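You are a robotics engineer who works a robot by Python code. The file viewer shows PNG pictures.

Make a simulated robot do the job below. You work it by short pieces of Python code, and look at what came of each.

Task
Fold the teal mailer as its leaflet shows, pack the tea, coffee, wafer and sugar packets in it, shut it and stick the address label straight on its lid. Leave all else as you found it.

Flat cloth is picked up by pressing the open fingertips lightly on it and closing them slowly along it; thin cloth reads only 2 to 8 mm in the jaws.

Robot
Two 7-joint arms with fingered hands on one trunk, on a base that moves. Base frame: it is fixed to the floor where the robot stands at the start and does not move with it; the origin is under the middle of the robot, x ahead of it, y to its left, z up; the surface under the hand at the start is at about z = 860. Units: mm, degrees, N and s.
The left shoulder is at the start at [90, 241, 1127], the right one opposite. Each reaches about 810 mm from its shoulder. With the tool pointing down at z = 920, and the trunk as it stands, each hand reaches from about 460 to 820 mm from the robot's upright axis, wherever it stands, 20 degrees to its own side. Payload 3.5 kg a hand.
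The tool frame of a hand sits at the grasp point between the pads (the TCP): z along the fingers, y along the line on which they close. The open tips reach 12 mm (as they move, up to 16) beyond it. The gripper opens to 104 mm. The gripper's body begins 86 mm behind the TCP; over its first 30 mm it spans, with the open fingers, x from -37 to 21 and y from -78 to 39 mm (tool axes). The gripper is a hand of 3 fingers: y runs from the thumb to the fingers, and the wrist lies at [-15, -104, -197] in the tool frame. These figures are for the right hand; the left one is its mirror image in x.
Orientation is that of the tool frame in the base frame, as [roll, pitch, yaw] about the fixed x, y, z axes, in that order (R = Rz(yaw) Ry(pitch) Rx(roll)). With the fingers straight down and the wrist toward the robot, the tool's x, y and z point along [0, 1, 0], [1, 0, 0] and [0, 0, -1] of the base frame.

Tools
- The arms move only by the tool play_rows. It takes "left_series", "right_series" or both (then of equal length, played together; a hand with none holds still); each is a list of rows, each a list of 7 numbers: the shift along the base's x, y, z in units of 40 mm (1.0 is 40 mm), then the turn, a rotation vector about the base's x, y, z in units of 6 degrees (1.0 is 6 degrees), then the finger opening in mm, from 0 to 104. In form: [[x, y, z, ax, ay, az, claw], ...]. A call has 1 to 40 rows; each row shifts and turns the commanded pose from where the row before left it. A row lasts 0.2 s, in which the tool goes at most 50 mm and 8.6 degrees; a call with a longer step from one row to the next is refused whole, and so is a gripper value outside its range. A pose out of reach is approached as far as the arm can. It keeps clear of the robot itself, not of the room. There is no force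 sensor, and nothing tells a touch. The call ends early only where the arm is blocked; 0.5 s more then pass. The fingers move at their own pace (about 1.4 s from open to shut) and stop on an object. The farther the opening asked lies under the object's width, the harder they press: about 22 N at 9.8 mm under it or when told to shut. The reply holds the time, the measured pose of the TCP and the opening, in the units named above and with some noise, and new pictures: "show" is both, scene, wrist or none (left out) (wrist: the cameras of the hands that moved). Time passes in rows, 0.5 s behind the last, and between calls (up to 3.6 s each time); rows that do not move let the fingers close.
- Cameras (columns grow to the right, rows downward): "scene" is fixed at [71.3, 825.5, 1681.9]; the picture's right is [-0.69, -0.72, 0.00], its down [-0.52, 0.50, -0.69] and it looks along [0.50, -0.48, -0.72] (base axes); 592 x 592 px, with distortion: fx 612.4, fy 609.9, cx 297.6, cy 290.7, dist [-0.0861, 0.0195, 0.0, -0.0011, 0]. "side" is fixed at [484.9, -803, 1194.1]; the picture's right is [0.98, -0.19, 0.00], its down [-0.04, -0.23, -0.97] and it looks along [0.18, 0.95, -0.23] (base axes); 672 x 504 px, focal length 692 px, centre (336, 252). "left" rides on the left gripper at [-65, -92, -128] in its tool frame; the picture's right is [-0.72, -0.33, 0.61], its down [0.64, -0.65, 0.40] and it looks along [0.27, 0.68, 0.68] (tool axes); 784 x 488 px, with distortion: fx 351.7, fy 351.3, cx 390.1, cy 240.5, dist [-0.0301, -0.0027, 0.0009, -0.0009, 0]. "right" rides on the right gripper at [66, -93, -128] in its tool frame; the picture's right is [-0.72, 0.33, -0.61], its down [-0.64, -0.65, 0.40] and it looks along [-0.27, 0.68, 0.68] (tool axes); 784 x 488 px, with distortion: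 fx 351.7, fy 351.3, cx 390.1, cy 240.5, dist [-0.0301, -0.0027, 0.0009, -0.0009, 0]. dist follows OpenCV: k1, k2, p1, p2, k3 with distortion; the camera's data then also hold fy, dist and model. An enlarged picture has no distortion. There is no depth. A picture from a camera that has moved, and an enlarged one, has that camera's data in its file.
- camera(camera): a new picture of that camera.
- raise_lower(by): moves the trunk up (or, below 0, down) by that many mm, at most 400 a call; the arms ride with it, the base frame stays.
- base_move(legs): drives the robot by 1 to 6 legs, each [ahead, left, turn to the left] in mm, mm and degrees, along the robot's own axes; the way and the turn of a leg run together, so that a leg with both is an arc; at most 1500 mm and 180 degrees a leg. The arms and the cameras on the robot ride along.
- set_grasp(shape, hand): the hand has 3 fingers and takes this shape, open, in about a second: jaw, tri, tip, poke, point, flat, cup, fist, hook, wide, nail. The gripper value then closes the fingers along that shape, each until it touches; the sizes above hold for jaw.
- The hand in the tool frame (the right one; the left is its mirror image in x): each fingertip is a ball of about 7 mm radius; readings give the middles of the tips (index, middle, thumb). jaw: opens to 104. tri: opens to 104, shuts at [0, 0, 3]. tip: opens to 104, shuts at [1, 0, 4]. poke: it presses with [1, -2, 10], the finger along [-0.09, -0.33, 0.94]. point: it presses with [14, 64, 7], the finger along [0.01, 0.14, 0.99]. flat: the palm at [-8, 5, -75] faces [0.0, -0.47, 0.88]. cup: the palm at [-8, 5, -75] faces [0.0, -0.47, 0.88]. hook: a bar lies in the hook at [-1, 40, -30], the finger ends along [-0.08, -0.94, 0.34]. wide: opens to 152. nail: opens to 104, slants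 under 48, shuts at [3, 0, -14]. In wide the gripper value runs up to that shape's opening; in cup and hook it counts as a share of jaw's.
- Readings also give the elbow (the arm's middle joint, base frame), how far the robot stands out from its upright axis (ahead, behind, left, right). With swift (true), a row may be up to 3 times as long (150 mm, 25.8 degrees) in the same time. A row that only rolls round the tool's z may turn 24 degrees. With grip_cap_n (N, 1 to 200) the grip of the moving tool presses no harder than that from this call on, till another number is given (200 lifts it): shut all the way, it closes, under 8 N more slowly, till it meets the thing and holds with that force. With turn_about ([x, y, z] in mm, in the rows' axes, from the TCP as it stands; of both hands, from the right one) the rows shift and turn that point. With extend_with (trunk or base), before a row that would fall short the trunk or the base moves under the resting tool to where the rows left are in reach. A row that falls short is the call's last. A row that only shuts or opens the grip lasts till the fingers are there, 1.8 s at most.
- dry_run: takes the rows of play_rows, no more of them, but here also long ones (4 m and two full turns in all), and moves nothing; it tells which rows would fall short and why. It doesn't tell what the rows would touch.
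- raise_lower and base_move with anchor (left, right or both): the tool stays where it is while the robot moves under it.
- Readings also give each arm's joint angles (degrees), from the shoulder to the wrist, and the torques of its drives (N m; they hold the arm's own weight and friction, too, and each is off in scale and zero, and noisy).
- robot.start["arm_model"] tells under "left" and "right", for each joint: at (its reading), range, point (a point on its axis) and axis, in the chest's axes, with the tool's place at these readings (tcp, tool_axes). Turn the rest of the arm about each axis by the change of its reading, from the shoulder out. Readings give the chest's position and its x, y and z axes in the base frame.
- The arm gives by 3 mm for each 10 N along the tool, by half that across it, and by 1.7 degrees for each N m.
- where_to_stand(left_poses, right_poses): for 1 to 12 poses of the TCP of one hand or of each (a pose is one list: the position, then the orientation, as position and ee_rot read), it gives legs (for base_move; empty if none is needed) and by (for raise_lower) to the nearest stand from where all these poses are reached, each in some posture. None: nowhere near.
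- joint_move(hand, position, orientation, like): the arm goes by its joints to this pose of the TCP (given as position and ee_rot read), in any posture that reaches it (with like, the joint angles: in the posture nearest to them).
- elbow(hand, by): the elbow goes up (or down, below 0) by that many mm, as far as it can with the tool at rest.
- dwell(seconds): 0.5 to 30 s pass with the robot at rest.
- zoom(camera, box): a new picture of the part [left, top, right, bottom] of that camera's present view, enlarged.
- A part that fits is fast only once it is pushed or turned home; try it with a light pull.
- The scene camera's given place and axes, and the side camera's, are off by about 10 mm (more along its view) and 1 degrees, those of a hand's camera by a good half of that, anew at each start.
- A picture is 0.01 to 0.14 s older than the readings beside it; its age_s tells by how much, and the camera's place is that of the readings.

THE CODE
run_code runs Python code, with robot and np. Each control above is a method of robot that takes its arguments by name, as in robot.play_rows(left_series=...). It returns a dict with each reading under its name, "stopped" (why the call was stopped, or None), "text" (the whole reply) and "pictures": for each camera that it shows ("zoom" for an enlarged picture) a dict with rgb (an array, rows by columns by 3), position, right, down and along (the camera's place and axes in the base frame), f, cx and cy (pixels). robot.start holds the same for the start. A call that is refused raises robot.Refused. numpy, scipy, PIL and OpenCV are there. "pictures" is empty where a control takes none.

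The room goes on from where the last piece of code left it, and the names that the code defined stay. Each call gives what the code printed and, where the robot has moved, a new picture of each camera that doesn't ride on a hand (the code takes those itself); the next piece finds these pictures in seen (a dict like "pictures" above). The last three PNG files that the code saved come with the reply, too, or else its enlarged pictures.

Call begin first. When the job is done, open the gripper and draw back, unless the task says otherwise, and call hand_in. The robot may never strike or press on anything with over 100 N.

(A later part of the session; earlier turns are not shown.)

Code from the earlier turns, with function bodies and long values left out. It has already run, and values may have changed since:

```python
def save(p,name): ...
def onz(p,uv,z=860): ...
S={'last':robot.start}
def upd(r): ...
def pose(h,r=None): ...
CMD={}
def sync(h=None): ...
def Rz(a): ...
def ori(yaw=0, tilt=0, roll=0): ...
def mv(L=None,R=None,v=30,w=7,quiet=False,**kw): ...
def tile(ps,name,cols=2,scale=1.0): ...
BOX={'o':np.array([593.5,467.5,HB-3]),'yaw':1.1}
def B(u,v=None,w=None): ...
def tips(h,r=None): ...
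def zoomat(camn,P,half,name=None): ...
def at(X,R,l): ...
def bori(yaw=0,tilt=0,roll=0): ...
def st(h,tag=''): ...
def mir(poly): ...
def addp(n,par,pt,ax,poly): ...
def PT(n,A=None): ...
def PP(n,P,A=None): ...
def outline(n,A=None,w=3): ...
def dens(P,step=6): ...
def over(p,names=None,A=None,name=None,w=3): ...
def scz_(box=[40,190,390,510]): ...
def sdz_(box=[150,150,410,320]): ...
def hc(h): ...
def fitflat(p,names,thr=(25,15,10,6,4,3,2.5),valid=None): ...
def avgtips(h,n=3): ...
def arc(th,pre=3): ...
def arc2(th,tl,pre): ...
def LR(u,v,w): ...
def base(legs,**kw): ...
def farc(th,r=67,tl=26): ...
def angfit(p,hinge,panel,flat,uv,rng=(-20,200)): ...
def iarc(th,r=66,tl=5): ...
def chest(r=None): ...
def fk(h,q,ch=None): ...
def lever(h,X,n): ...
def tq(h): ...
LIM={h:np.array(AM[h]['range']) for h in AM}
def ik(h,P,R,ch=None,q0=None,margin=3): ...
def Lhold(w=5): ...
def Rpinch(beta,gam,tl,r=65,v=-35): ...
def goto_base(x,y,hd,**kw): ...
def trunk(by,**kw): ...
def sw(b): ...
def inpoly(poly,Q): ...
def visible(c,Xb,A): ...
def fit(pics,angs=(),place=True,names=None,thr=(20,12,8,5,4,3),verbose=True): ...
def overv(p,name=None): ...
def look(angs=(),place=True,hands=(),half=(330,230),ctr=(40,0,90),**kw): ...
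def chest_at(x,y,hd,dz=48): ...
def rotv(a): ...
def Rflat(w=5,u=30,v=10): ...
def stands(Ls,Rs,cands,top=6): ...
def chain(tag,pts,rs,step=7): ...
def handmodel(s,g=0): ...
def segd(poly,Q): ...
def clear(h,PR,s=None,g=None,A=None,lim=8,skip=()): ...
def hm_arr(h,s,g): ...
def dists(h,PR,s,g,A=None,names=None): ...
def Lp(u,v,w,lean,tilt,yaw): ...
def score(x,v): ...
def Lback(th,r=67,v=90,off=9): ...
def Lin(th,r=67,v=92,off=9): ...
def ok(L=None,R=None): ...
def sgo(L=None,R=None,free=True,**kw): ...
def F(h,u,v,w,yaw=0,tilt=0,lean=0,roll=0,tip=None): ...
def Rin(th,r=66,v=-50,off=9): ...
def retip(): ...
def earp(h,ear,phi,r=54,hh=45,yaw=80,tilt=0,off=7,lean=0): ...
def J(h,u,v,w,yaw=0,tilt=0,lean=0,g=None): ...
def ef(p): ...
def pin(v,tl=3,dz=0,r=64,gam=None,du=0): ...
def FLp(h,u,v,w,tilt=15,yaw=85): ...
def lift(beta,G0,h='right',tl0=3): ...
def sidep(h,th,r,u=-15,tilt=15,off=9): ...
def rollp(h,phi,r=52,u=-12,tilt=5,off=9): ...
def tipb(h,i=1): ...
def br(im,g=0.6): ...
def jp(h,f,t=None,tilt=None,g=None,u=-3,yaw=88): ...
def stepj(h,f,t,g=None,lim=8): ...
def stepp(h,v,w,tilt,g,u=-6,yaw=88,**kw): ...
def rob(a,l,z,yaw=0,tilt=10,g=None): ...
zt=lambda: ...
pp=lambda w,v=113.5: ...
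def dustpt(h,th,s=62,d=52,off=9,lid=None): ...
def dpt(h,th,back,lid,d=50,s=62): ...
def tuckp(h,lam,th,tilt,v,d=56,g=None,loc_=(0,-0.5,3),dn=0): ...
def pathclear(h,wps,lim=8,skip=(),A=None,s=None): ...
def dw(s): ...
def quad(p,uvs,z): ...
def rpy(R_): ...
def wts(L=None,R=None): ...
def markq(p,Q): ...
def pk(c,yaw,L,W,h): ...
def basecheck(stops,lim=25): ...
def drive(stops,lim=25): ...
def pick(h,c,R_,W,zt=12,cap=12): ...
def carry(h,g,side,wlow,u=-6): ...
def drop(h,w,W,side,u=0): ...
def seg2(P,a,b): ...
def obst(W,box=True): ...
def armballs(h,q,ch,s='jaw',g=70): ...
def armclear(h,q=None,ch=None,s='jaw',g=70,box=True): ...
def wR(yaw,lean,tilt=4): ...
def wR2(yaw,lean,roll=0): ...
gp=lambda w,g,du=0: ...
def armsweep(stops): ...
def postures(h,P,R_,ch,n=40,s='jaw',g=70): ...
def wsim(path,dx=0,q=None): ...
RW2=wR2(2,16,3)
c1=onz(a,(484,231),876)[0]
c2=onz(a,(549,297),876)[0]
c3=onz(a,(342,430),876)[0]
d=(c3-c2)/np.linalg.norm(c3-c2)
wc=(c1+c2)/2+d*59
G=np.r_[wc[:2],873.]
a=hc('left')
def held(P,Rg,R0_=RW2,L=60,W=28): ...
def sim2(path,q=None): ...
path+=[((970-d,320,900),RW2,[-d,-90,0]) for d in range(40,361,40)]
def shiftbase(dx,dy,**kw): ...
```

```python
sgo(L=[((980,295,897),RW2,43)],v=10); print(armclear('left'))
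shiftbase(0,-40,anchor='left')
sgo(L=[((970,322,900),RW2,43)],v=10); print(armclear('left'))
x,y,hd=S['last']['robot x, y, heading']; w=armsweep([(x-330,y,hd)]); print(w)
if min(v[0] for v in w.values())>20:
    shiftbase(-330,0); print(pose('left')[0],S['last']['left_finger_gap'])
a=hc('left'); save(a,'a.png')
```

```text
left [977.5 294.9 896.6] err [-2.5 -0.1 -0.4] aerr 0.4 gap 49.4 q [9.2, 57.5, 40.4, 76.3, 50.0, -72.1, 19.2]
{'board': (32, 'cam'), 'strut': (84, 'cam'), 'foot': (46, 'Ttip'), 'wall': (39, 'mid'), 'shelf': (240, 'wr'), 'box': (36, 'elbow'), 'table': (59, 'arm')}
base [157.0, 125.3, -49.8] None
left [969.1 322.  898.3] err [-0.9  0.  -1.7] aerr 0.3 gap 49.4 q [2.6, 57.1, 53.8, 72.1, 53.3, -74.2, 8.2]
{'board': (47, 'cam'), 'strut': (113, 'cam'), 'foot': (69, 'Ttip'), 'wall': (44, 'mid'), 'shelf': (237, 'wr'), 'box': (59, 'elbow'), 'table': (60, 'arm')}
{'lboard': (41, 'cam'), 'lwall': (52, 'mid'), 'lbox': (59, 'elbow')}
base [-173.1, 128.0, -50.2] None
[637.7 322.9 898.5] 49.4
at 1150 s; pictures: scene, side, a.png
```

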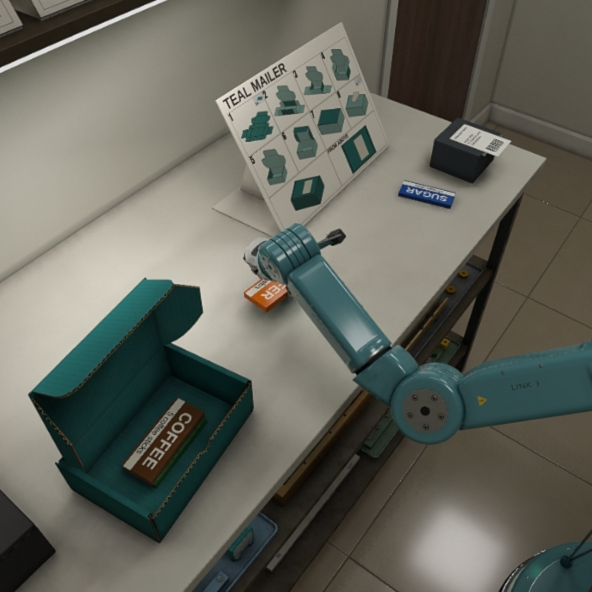

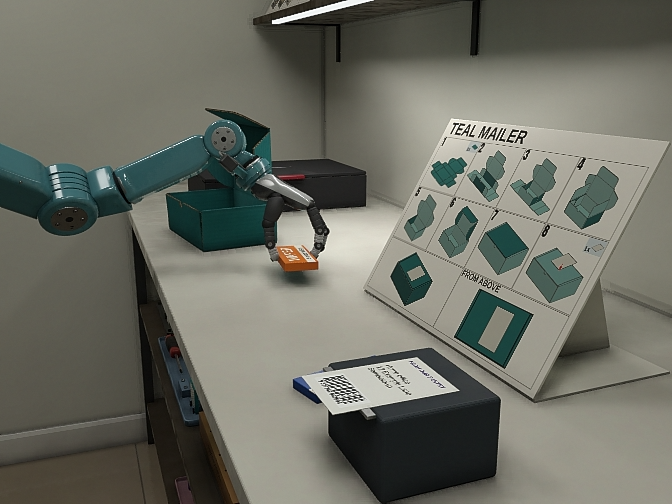

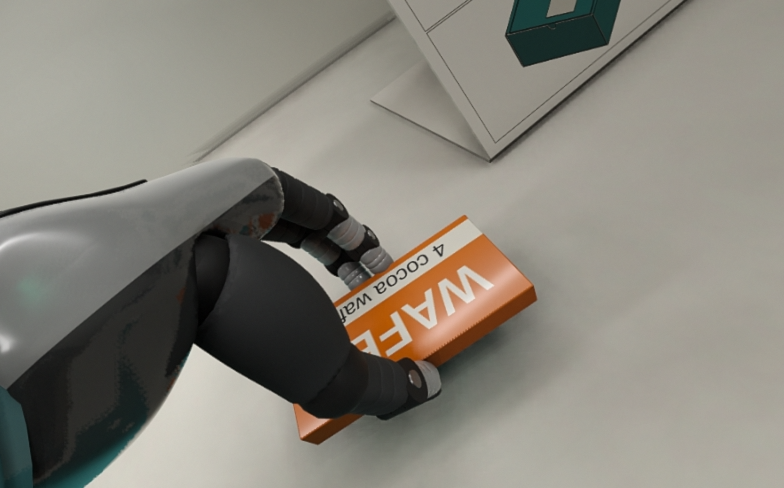

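```python
Rd=Rz(8)@RW2
sgo(L=[((620,250,900),RW2,43),((610,170,895),Rd,43),((610,170,880),Rd,43)],v=20)
sgo(L=[((610,170,873.5),Rd,43)],v=4); print(np.round(tips('left'),1).tolist())
mv(L=[((610,170,873.5),Rd,76)],quiet=True); dw(0.5)
sgo(L=[((610,170,900),Rd,76),((590,170,960),ori(5,5),76)],v=20)
a=hc('left'); save(a,'a.png')
```

```text
left [610.5 169.9 881.9] err [ 0.5 -0.1  1.9] aerr 0.4 gap 49.4 q [11.6, 51.0, 29.5, 94.1, 34.4, -77.8, 43.9]
left [612.  170.5 874.3] err [2.  0.5 0.8] aerr 0.1 gap 49.4 q [11.4, 50.3, 29.2, 93.8, 33.6, -76.8, 44.3]
[[643.7, 167.8, 872.3], [641.9, 183.3, 868.6], [577.7, 166.3, 870.5]]
left [590.2 172.7 960.3] err [0.2 2.7 0.3] aerr 0.2 gap 78.4 q [17.0, 64.1, 19.8, 103.7, 32.5, -94.5, 49.0]
at 1157 s; pictures: scene, side, a.png
```

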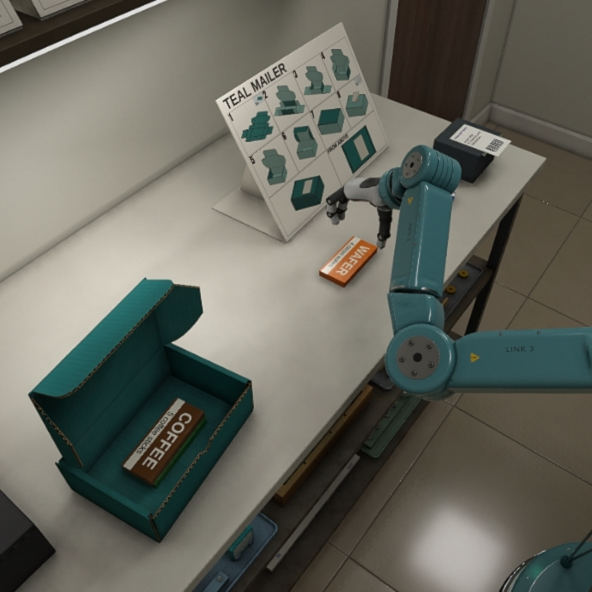

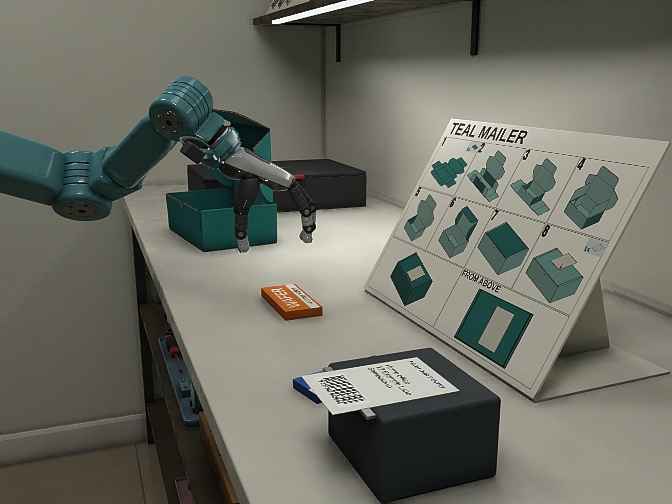

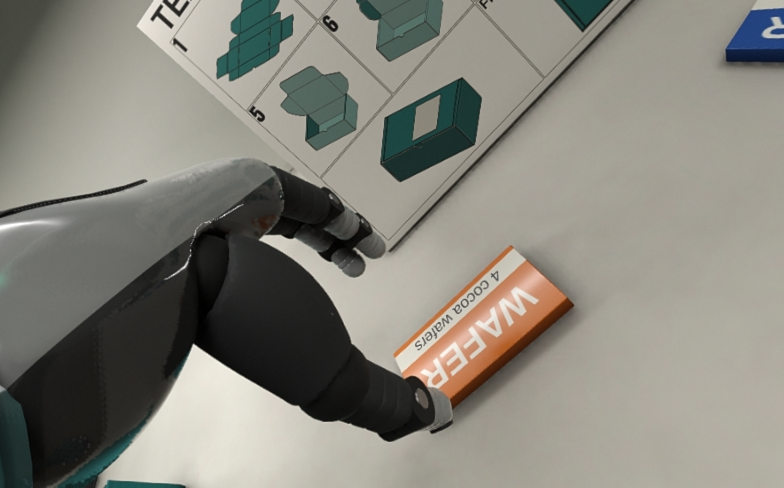

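```python
sgo(L=[((520,130,1000),ori(-20,8),76),rob(430,330,1020,0,10,76)],v=30); print(S['last']['left_elbow'],S['last']['right_elbow'],S['last']['right_joint angles'],S['last']['chest position'])
print(basecheck([(-173,128,0),(-160,560,0)]),armsweep([(-173,128,0),(-160,560,0)]))
```

```text
left [ 355.3    6.9 1020.2] err [-0.1 -2.   0.2] aerr 0.4 gap 78.4 q [28.2, 65.7, 9.2, 143.0, 59.5, -93.9, 43.8]
[320.6, 346.1, 1032.3] [-584.5, -187.1, 1202.8] [76.7, 118.8, -59.8, 137.5, 91.3, -41.9, 17.4] [-131.2, 77.1, 1140.5]
{} {}
at 1160 s; pictures: scene, side
```

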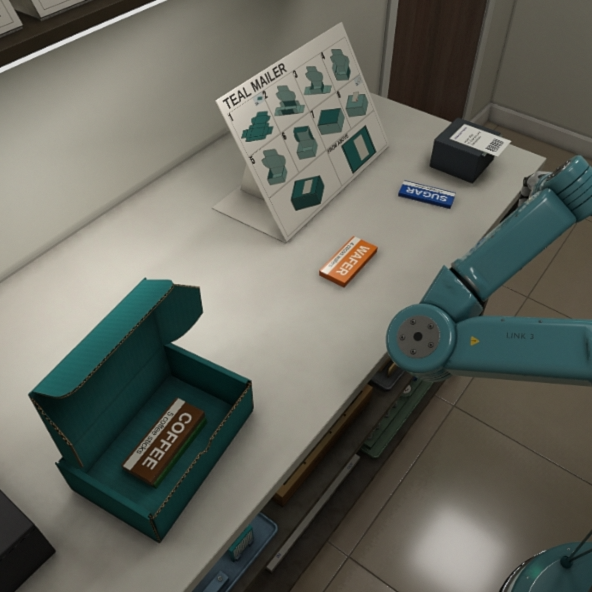

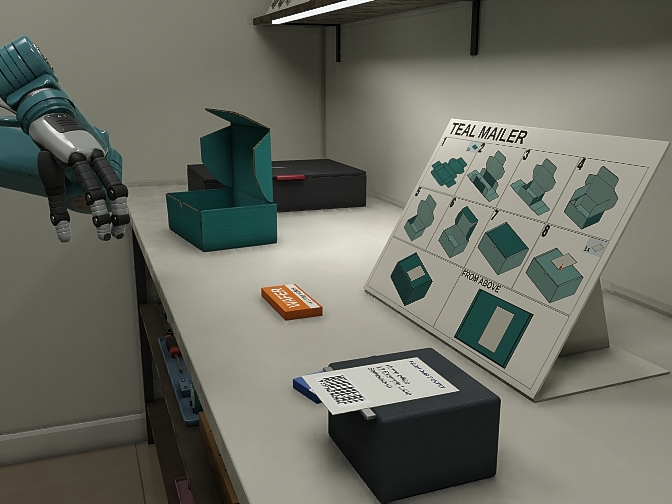

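```python
sgo(L=[rob(490,330,1020,0,10,76)],v=30)
r=upd(robot.elbow(hand='left',by=120)); sync(); print(r['left_elbow'],r['left_joint angles'],r['stopped'])
st=[(-173,128,0),(-170,555,0)]; print(basecheck(st),armsweep(st))
drive(st); print(pose('left')[0],pose('right')[0])
ps=look((),True,ctr=(20,0,90))
```

```text
left [ 393.8  -39.5 1019.1] err [ 0.  -2.3 -0.9] aerr 0.5 gap 78.4 q [45.6, 61.7, -10.1, 130.4, 54.7, -91.7, 39.3]
[336.2, 353.0, 1151.7] [103.3, 81.7, -80.8, 130.5, 61.8, -68.3, 53.6] None
{} {}
base [-175.2, 131.2, -0.7] None
base [-166.4, 548.6, -0.7] None
[ 329.   871.9 1019.5] [ 208.2  140.5 1020.3]
fit [527.8 653.5  17.8] {} inl 681/1141 rms 1.26
at 1169 s; pictures: scene, side, a.png
```

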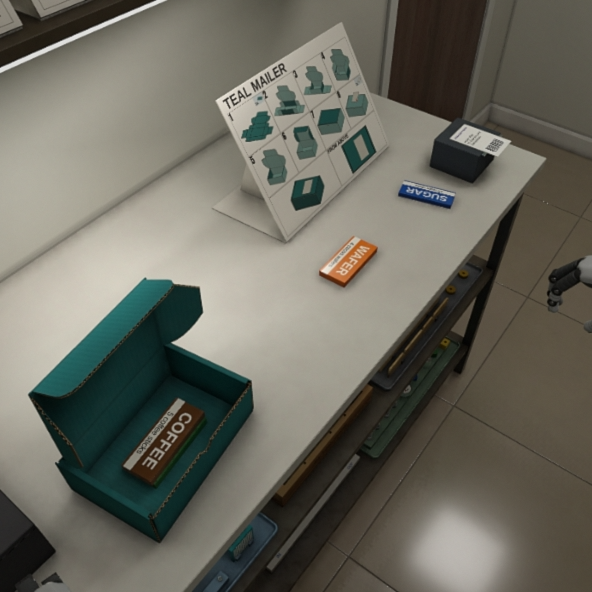

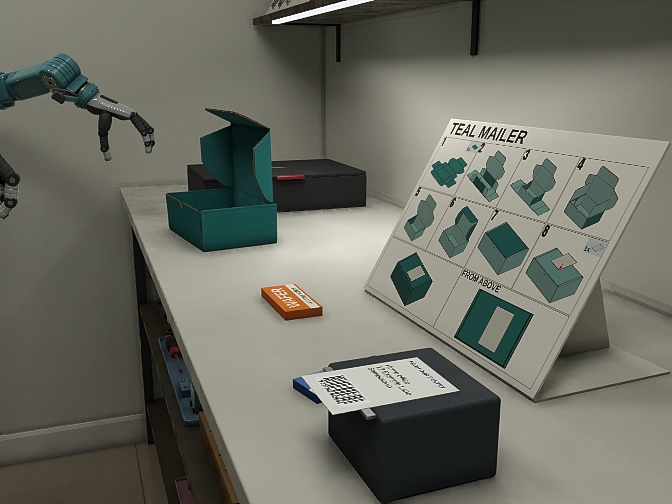

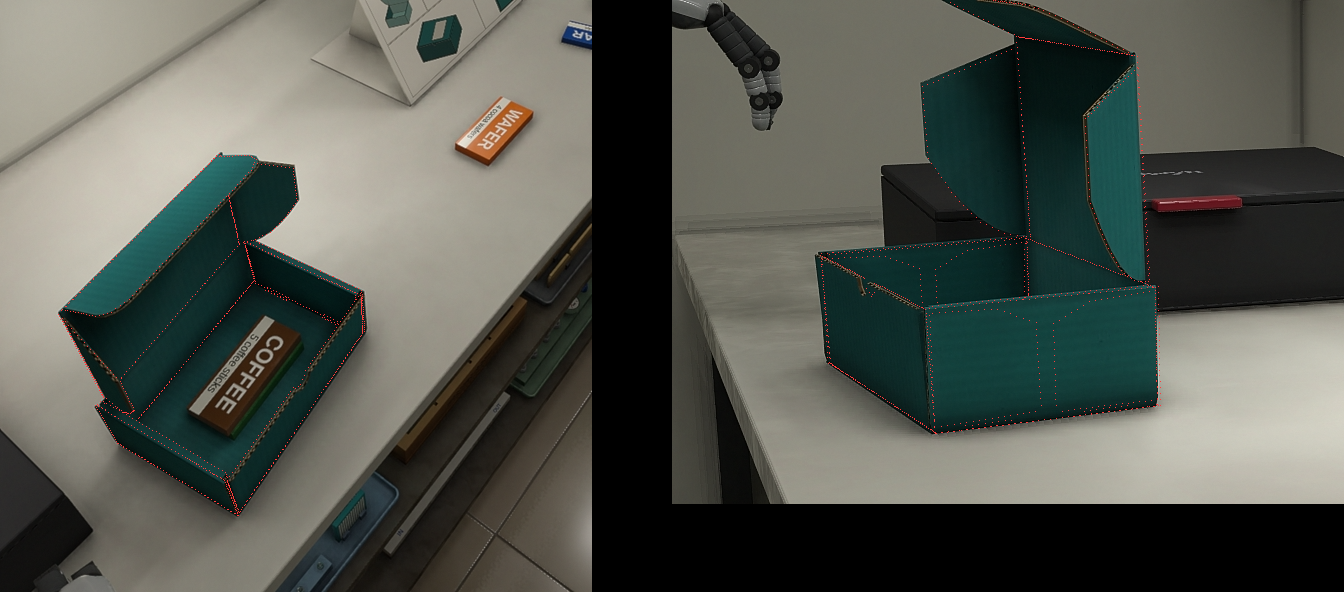

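```python
for w_,g_,du in ((115,40,-70),(100,40,-30),(80,40,-10),(66,40,0),(66,10,0),(62,40,-10)):
    P=gp(w_,g_,du); print(w_,g_,du,clear('left',P[:2],g=g_,lim=20))
wp=[J('left',-130,150,150,-45,0,-15,g=40),gp(115,40,-70),gp(100,40,-30),gp(66,40,-8)]
print(pathclear('left',wp,lim=15)); print(ok(wp))
```

```text
115 40 -70 
100 40 -30 Ttip-sideL:18 Ttip-topL:18 Itip-topL:19 Itip-inL:19
80 40 -10 Ttip-sideL:13 idx-topL:14 Ttip-topL:14 idx-inL:14 Mtip-topL:15 Mtip-inL:15 Ttip-efL:16 thumb-sideL:16 thumb-topL:16 Itip-inL:16 Itip-topL:17 Ttip-inL:20
66 40 0 Ttip-sideL:13 idx-topL:13 idx-inL:13 Ttip-efL:15 thumb-sideL:15 Mtip-inL:15 thumb-topL:16 Itip-inL:16 Ttip-ebL:17 thumb-efL:17 idx-efL:18 Mtip-topL:18 idx-sideL:19 Ttip-inL:20 mid-inL:20
66 10 0 Ttip-sideL:-2 Mtip-inL:-1 Ttip-efL:0 idx-inL:1 Itip-inL:1 idx-topL:2 thumb-sideL:3 Ttip-ebL:4 Mtip-ebL:5 thumb-efL:5 Ttip-inL:5 mid-inL:5 idx-efL:6 Itip-efL:6 Mtip-sideL:6 Mtip-topL:6 idx-sideL:7 Itip-sideL:7 thumb-topL:7 mid-topL:7 thumb-inL:9 Mtip-efL:10 Itip-ebL:11 Ttip-topL:11 thumb-ebL:12 mid-ebL:12 mid-sideL:12 idx-ebL:15 mid-efL:15 Itip-topL:15
62 40 -10 Ttip-sideL:13 idx-topL:13 idx-inL:13 Ttip-efL:15 thumb-sideL:15 Mtip-inL:15 Itip-inL:16 thumb-efL:17 thumb-topL:17 idx-efL:18 Mtip-efL:20 idx-sideL:20 Mtip-topL:20 Ttip-inL:20 mid-inL:20
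{'sideL': 13, 'topL': 13, 'inL': 13, 'efL': 15}
True
at 1169 s; pictures: scene, side
```

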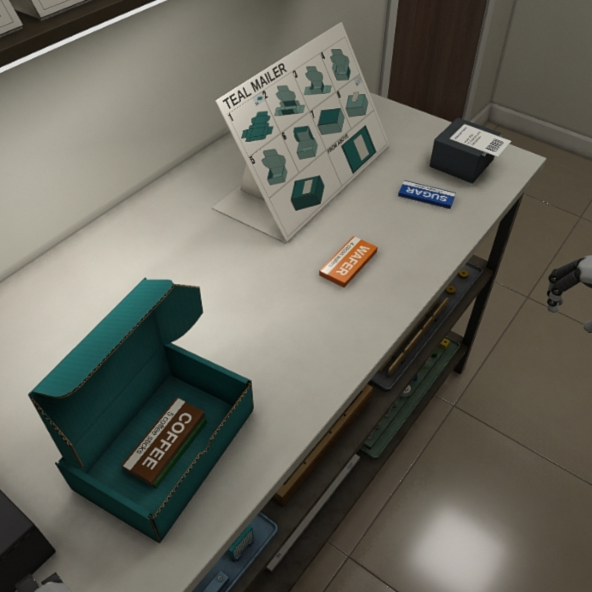

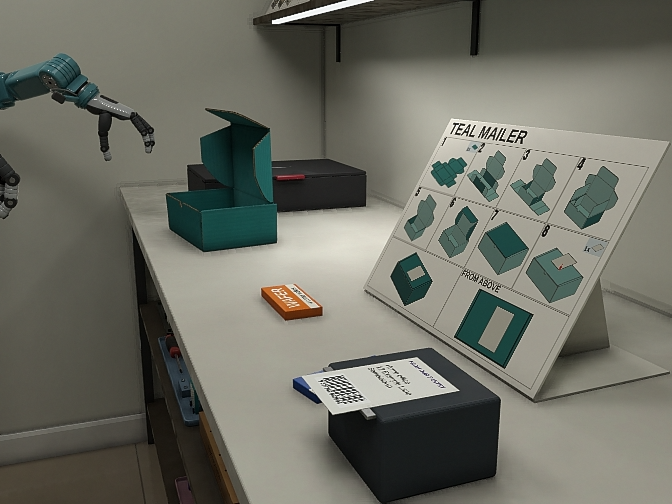

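```python
sgo(L=wp[:3],v=25,quiet=True); sgo(L=wp[3:],v=10)
P=gp(66,0,-8); mv(L=[P],grip_cap_n=18,quiet=True); dw(0.6); print('gap',S['last']['left_finger_gap'])
dl=np.array([27,-212,0.])
tgt=[(P[0]+dl,P[1],0)]; print(ok(tgt))
mv(L=tgt,v=12); BOX['o']=BOX['o']+dl
mv(L=[(P[0]+dl,P[1],40)],quiet=True); dw(0.5)
ps=look((),True,ctr=(20,0,90))
```

```text
left [482.2 756.8 925.1] err [ 1.3  0.2 -1.9] aerr 0.3 gap 39.4 q [94.9, 48.8, -89.7, 90.0, 81.2, -39.7, -35.8]
gap 4.1
True
left [509.7 544.7 926.2] err [ 1.8  0.1 -0.8] aerr 0.4 gap 4.0 q [96.4, 14.8, -91.1, 70.8, 66.5, -43.6, -14.1]
fit [564.6 442.7  21.4] {} inl 764/1318 rms 1.34
at 1182 s; pictures: scene, side, a.png
```

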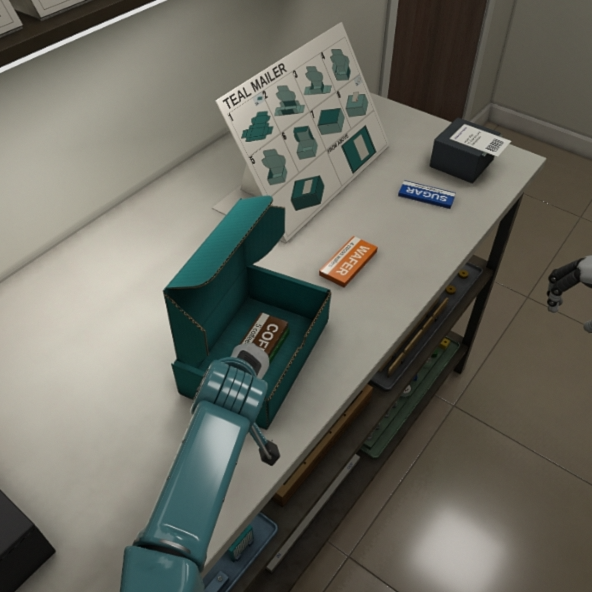

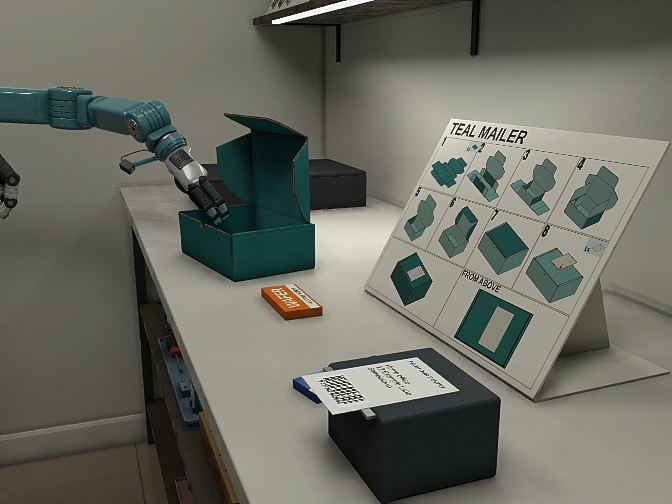

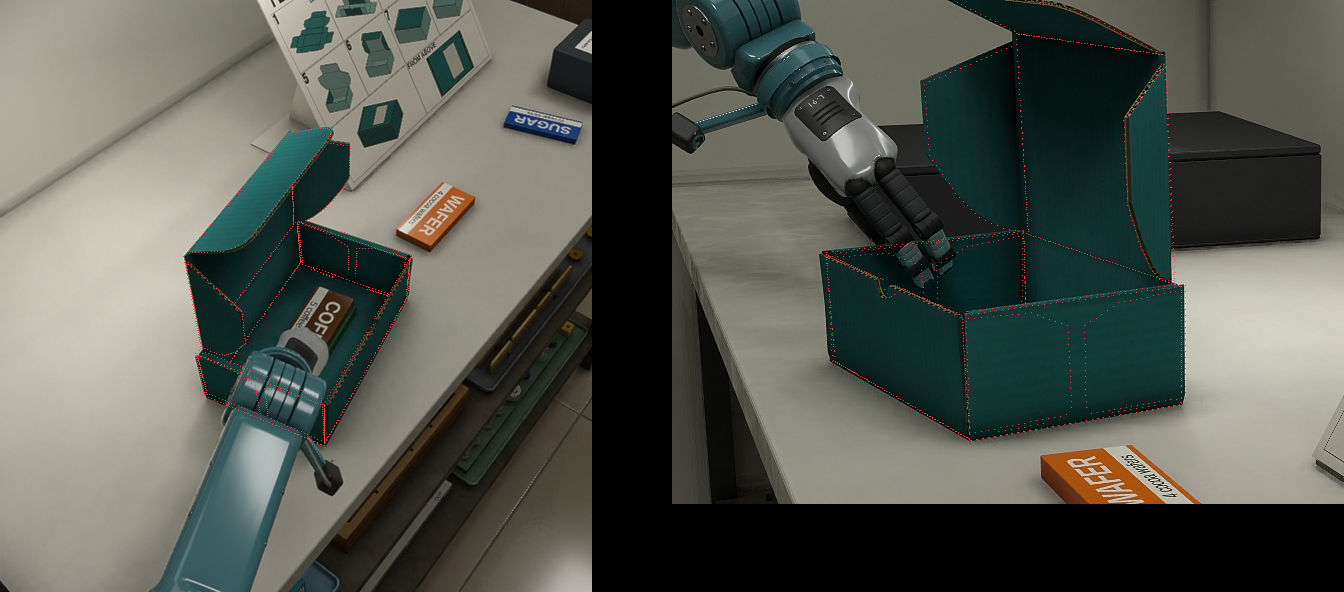

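```python
P=gp(66,40,-6); sgo(L=[P],v=8,quiet=True); P=gp(66,0,-6); mv(L=[P],grip_cap_n=18,quiet=True); dw(0.6); print('gap',S['last']['left_finger_gap'])
y0=BOX['yaw']; wp=[]
for dy in (-3,-6,-9,-11):
    BOX['yaw']=y0+dy; wp.append(gp(66,0,-6))
mv(L=wp,v=5,w=2); mv(L=[gp(66,40,-6)],quiet=True); dw(0.5)
sgo(L=[gp(85,40,-18),gp(100,40,-35),gp(115,40,-70),J('left',-150,200,160,-30,0,-10,g=60)],v=20)
ps=look((),True,ctr=(20,0,90))
```

```text
gap 0.9
left [533.4 552.6 926. ] err [-0.1  1.3 -1. ] aerr 0.2 gap 0.8 q [95.2, 13.2, -88.7, 60.2, 82.1, -40.5, -38.2]
left [ 380.6  612.7 1021.3] err [-0.5  0.3  0.3] aerr 0.4 gap 58.3 q [103.8, 32.7, -82.4, 113.4, 54.1, -79.8, 62.2]
fit [570.1 446.7  13.1] {} inl 684/1249 rms 1.18
at 1193 s; pictures: scene, side, a.png
```

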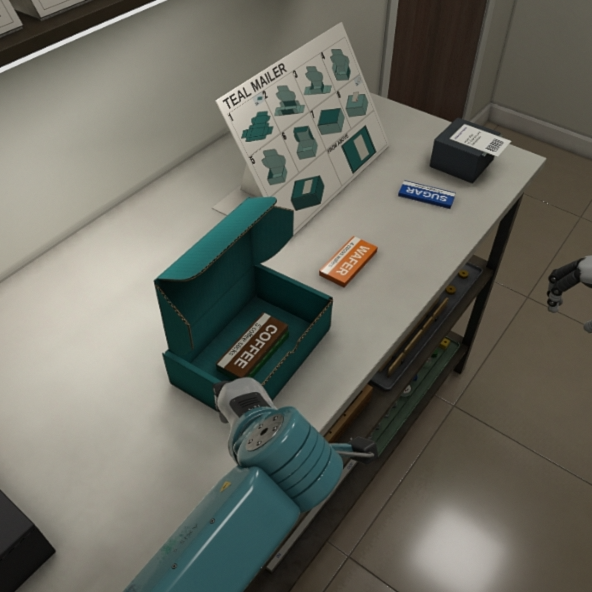

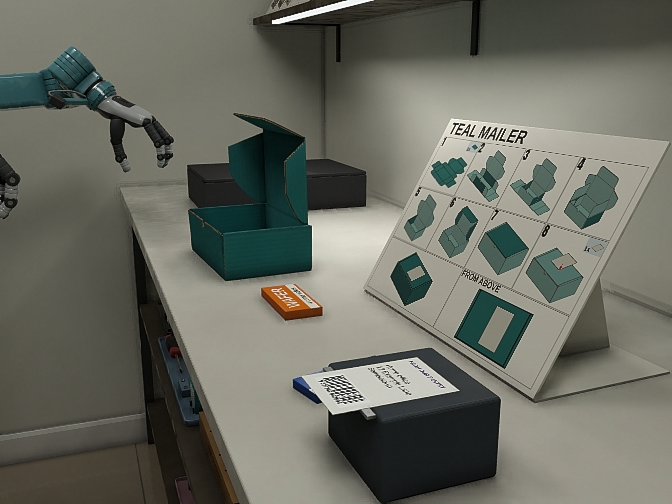

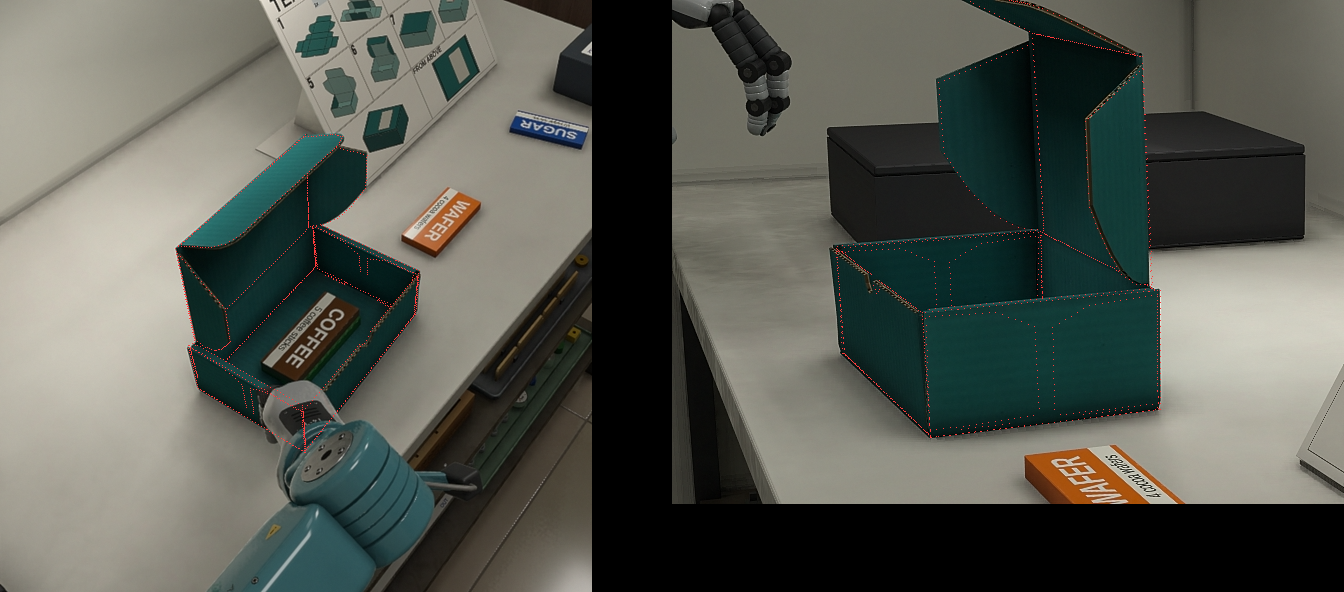

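```python
sgo(L=[rob(420,400,1050,0,10,60)],v=35)
Rs=[(np.array([610,170,873.]),ori(10,0))]+[p[:2] for p in carry('right',50,-1,44,0)]
stands([],Rs,[(x,y,hd,0) for x in (-60,-20,20) for y in (380,440,500) for hd in (0,10,20)])
```

```text
left [ 260.6  943.1 1049.6] err [ 2.1 -0.6 -0.4] aerr 0.5 gap 58.4 q [102.0, 102.2, -71.1, 134.2, 78.0, -65.5, 35.9]
0 23 (-60, 500, 0, 0)
0 22 (-60, 380, 0, 0)
0 22 (-60, 440, 0, 0)
0 19 (-60, 500, 10, 0)
0 18 (-20, 500, 0, 0)
0 17 (-60, 440, 10, 0)
    ('r', [71.0, 43.0, -48.0, 74.0, 56.0, -66.0, 10.0], [242.0, 69.0, 1025.0])
    ('r', [77.0, 50.0, -44.0, 96.0, 62.0, -83.0, 21.0], [228.0, 41.0, 1060.0])
    ('r', [79.0, 41.0, -49.0, 107.0, 55.0, -91.0, 38.0], [262.0, 80.0, 1054.0])
    ('r', [84.0, 23.0, -57.0, 105.0, 47.0, -97.0, 51.0], [308.0, 163.0, 1056.0])
    ('r', [85.0, 19.0, -58.0, 91.0, 45.0, -90.0, 44.0], [316.0, 187.0, 1058.0])
    ('r', [83.0, 17.0, -60.0, 85.0, 43.0, -85.0, 42.0], [315.0, 196.0, 1049.0])
    ('r', [79.0, 17.0, -62.0, 85.0, 40.0, -81.0, 43.0], [308.0, 194.0, 1028.0])
at 1195 s; pictures: scene, side
```

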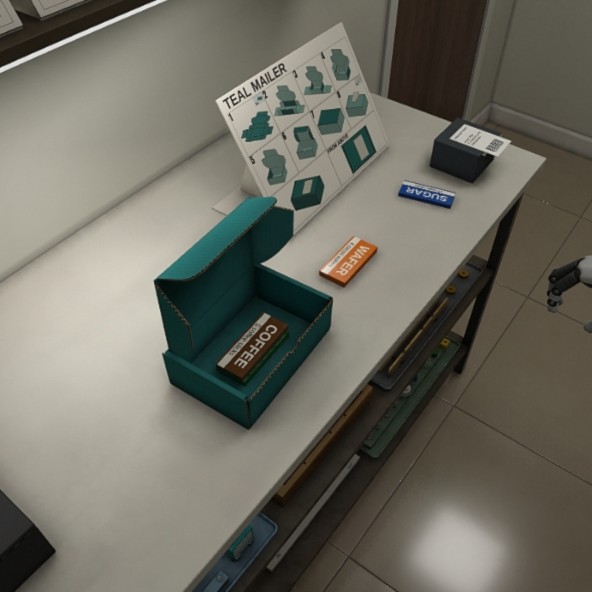

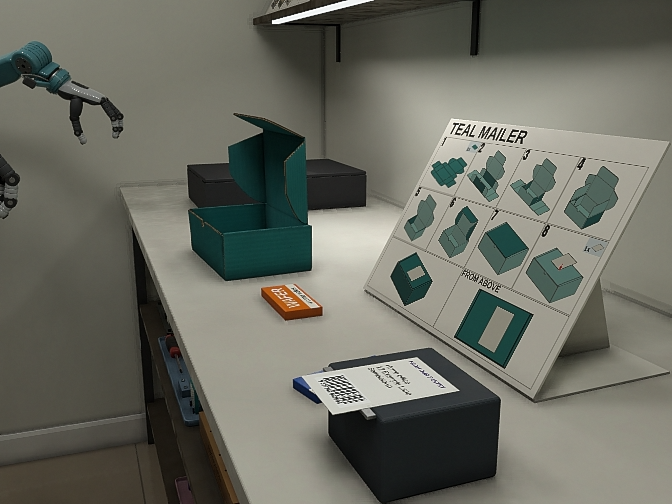

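```python
st=[(-60,440,0)]; print(armsweep(st)); drive(st)
print(S['last']['right_shape'])
sgo(R=[((480,120,1000),ori(5,5),76),((590,165,950),ori(10,0),76)],v=30)
a=hc('right'); save(a,'a.png')
```

```text
{}
base [-61.8, 442.7, -1.0] None
jaw
right [591.7 163.  950.5] err [ 1.7 -2.   0.5] aerr 0.3 gap 78.2 q [80.6, 41.8, -56.3, 81.5, 58.3, -72.8, 22.0]
at 1200 s; pictures: scene, side, a.png
```

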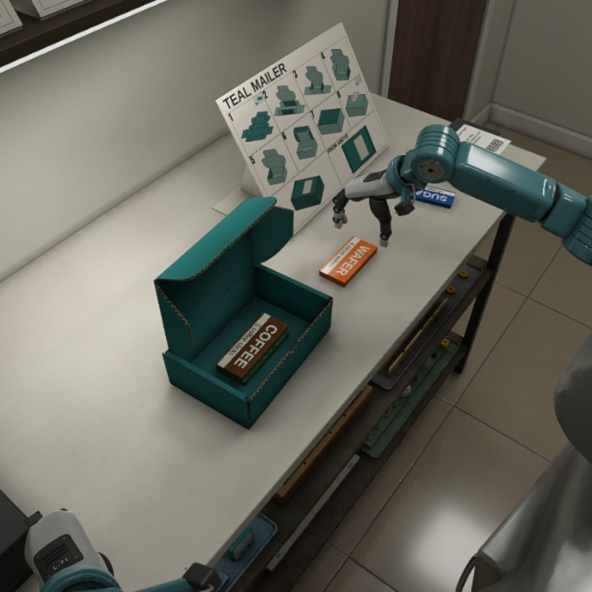

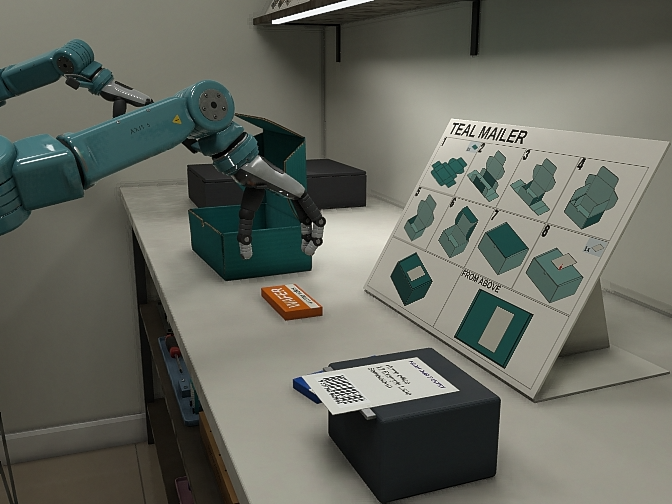

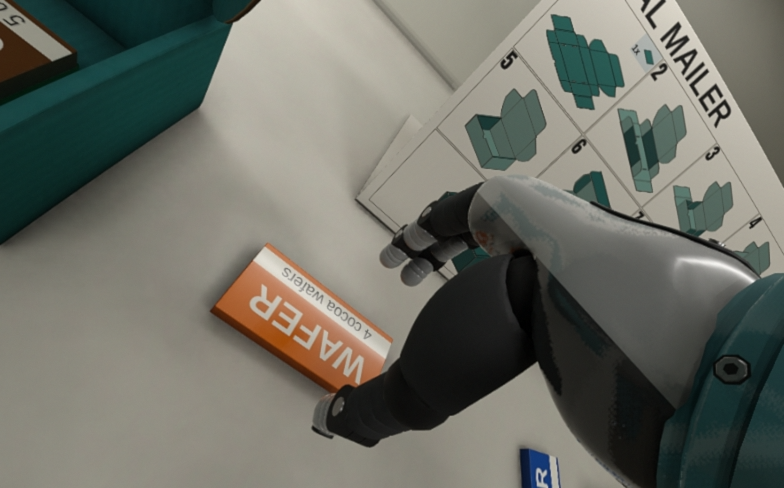

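```python
c1=onz(a,(266,243),876)[0]; c2=onz(a,(215,304),876)[0]; c3=onz(a,(393,339),876)[0]; print(c1,c2,c3)
d=(c3-c1)/np.linalg.norm(c3-c1); wc=(c2+c3)/2; yw=np.degrees(np.arctan2(d[1],d[0]))+90; print(wc,yw)
pick('right',wc,ori(yw,0),55,zt=11.5)
a=hc('right'); save(a,'a.png')
print(pathclear('right',[((540,170,985),bori(0,0),43)]+carry('right',43,-1,60,0),lim=20))
```

```text
[624.2 234.4 876. ] [571.9 224.5 876. ] [647.5 117.8 876. ]
[609.7 171.2 876. ] 11.298149260761306
gap 48.8 [[637.6, 183.8, 868.9], [640.5, 167.3, 867.8], [575.3, 166.3, 869.5]]
gap 48.9
{'lid': 19}
at 1205 s; pictures: scene, side, a.png
```

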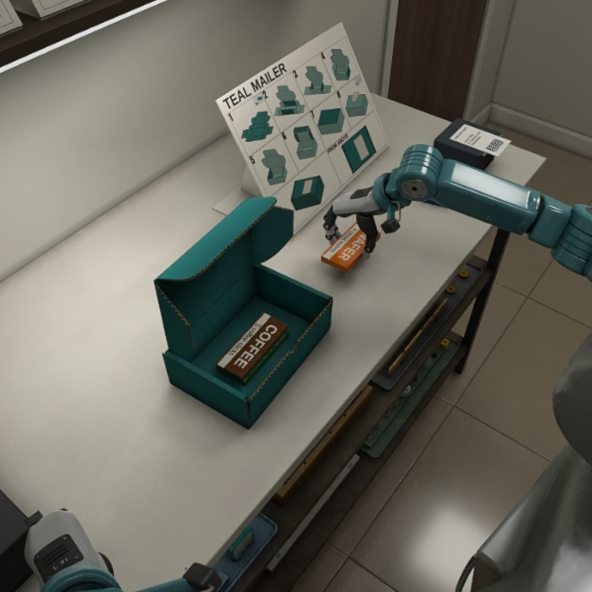

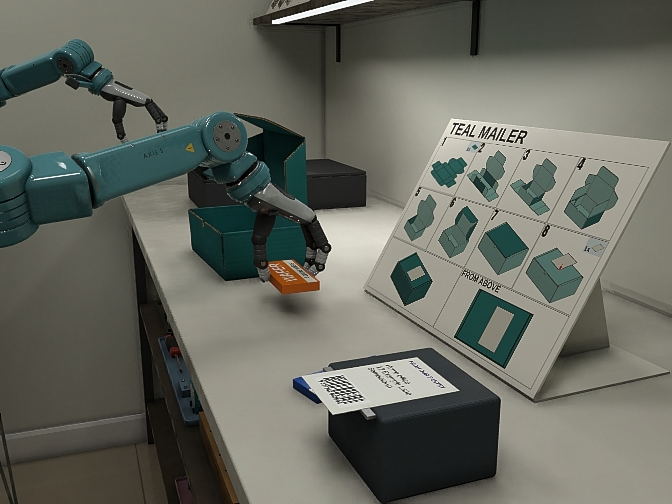

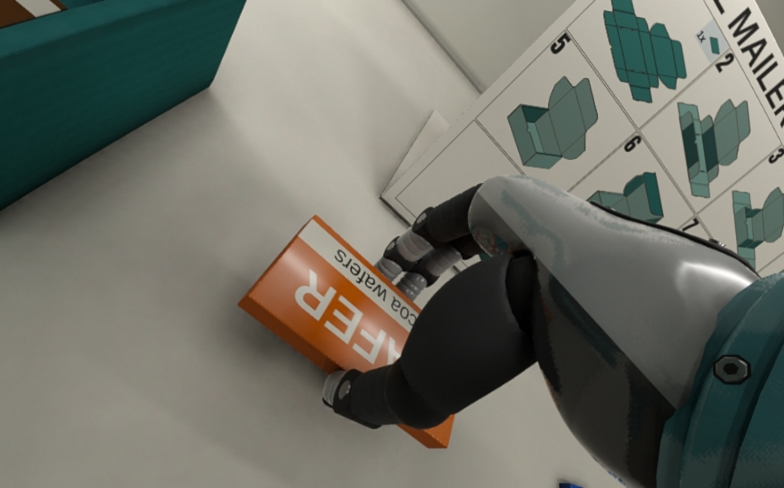

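```python
sgo(R=[((560,170,985),bori(0,0),43)]+carry('right',43,-1,62,0),v=20)
ps=look((),True,hands=('right',),ctr=(0,0,60),half=(220,200))
```

```text
right [570.3 448.7 922.5] err [ 0.2  2.  -0.5] aerr 0.5 gap 49.6 q [84.6, 6.9, -69.2, 73.3, 42.1, -76.6, 47.2]
fit [570.4 446.4  13.5] {} inl 732/1414 rms 1.17
at 1211 s; pictures: scene, side, a.png
```

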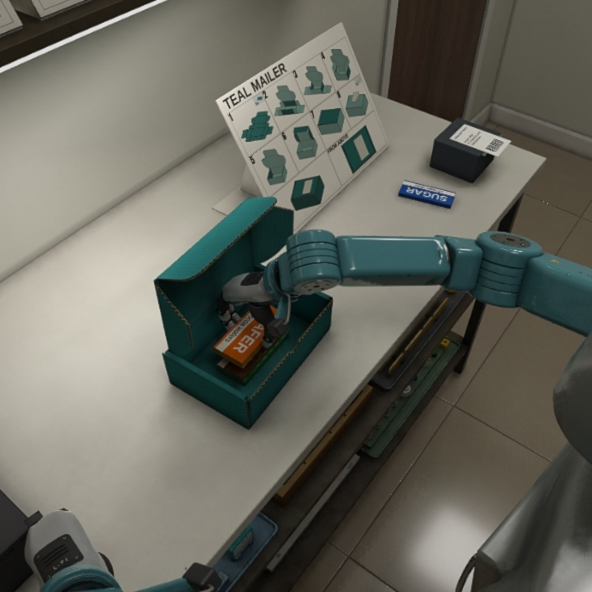

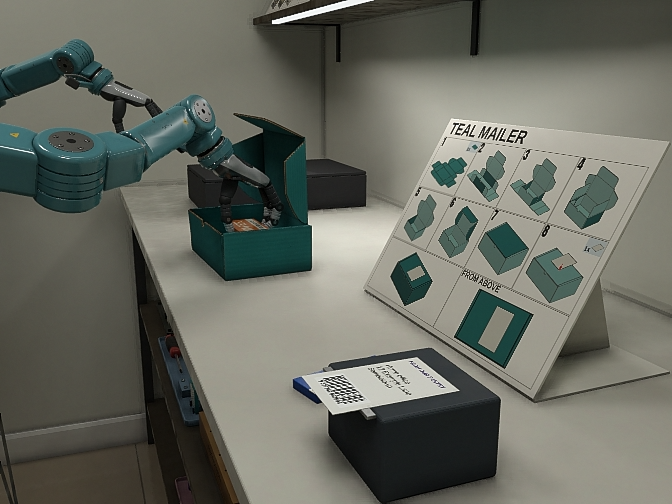

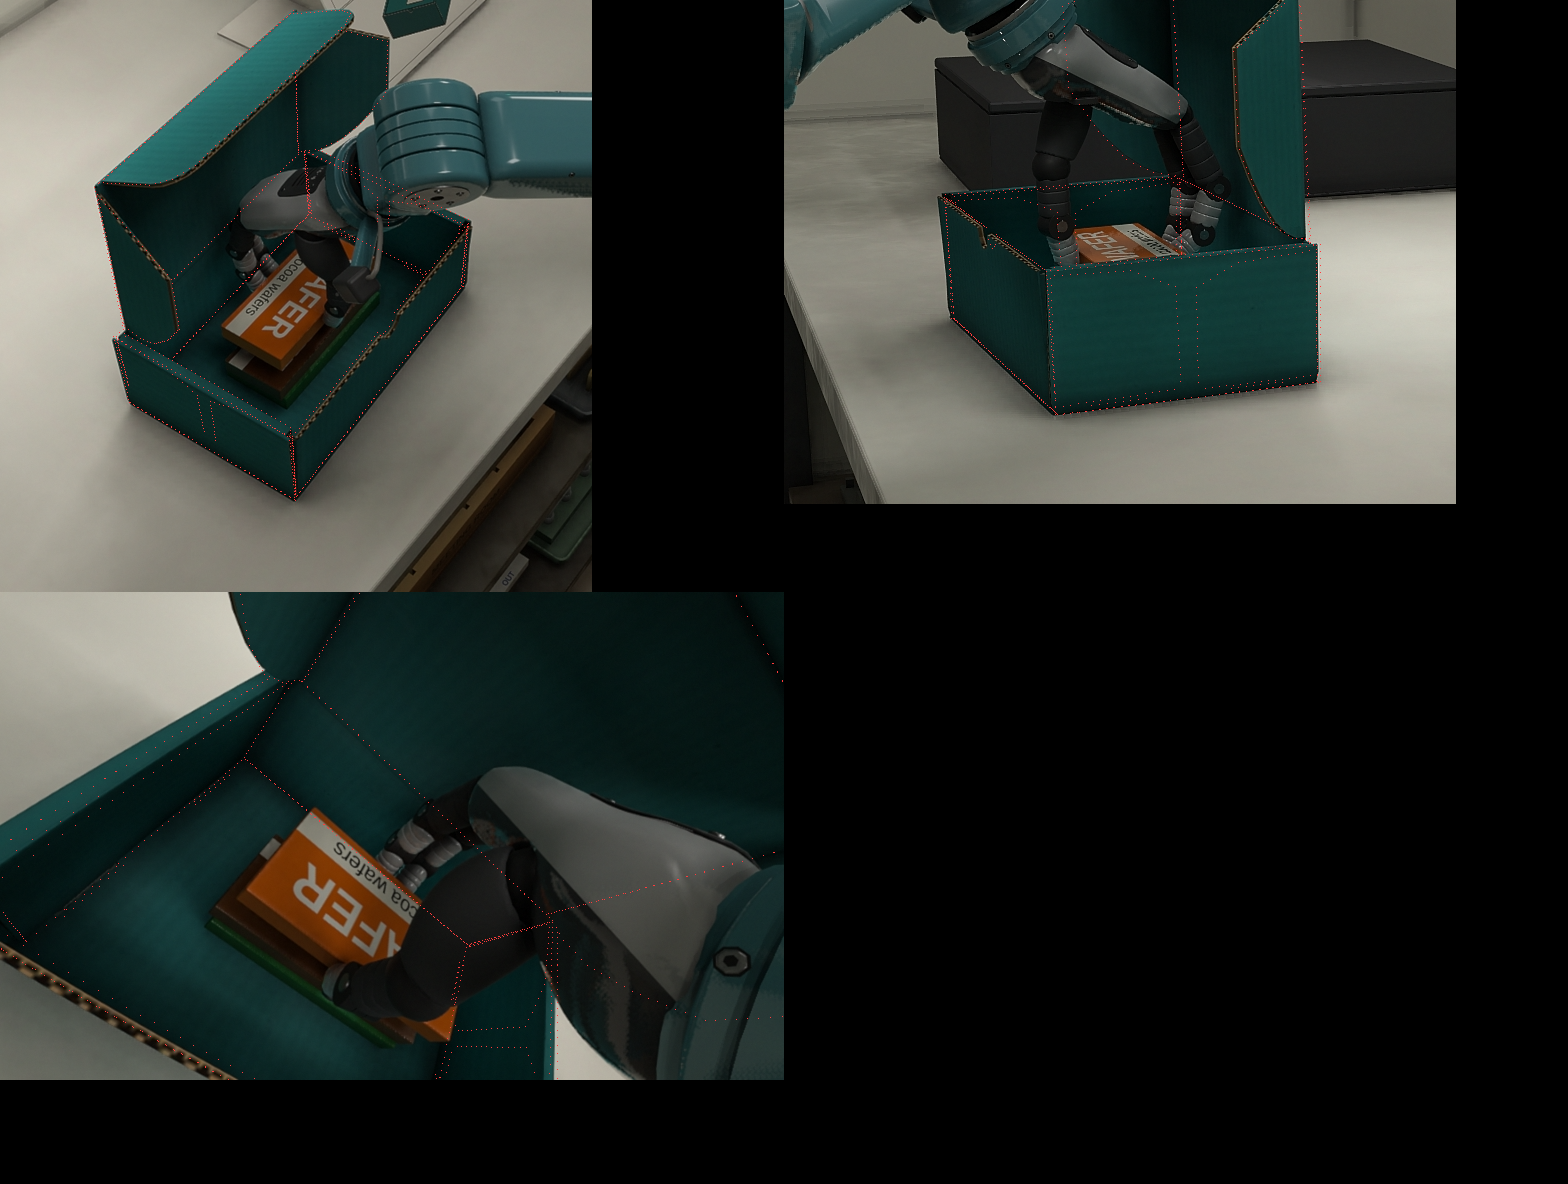

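```python
a=drop('right',43.5,55,-1); z=zoomat('scene',B(0,0,60),200); tile([a,z],'a.png')
```

```text
right [570.8 445.1 902.7] err [ 0.4 -1.3 -1.8] aerr 0.3 gap 49.6 q [82.9, 7.3, -69.8, 73.0, 41.0, -75.3, 47.2]
at 1219 s; pictures: scene, side, a.png
```

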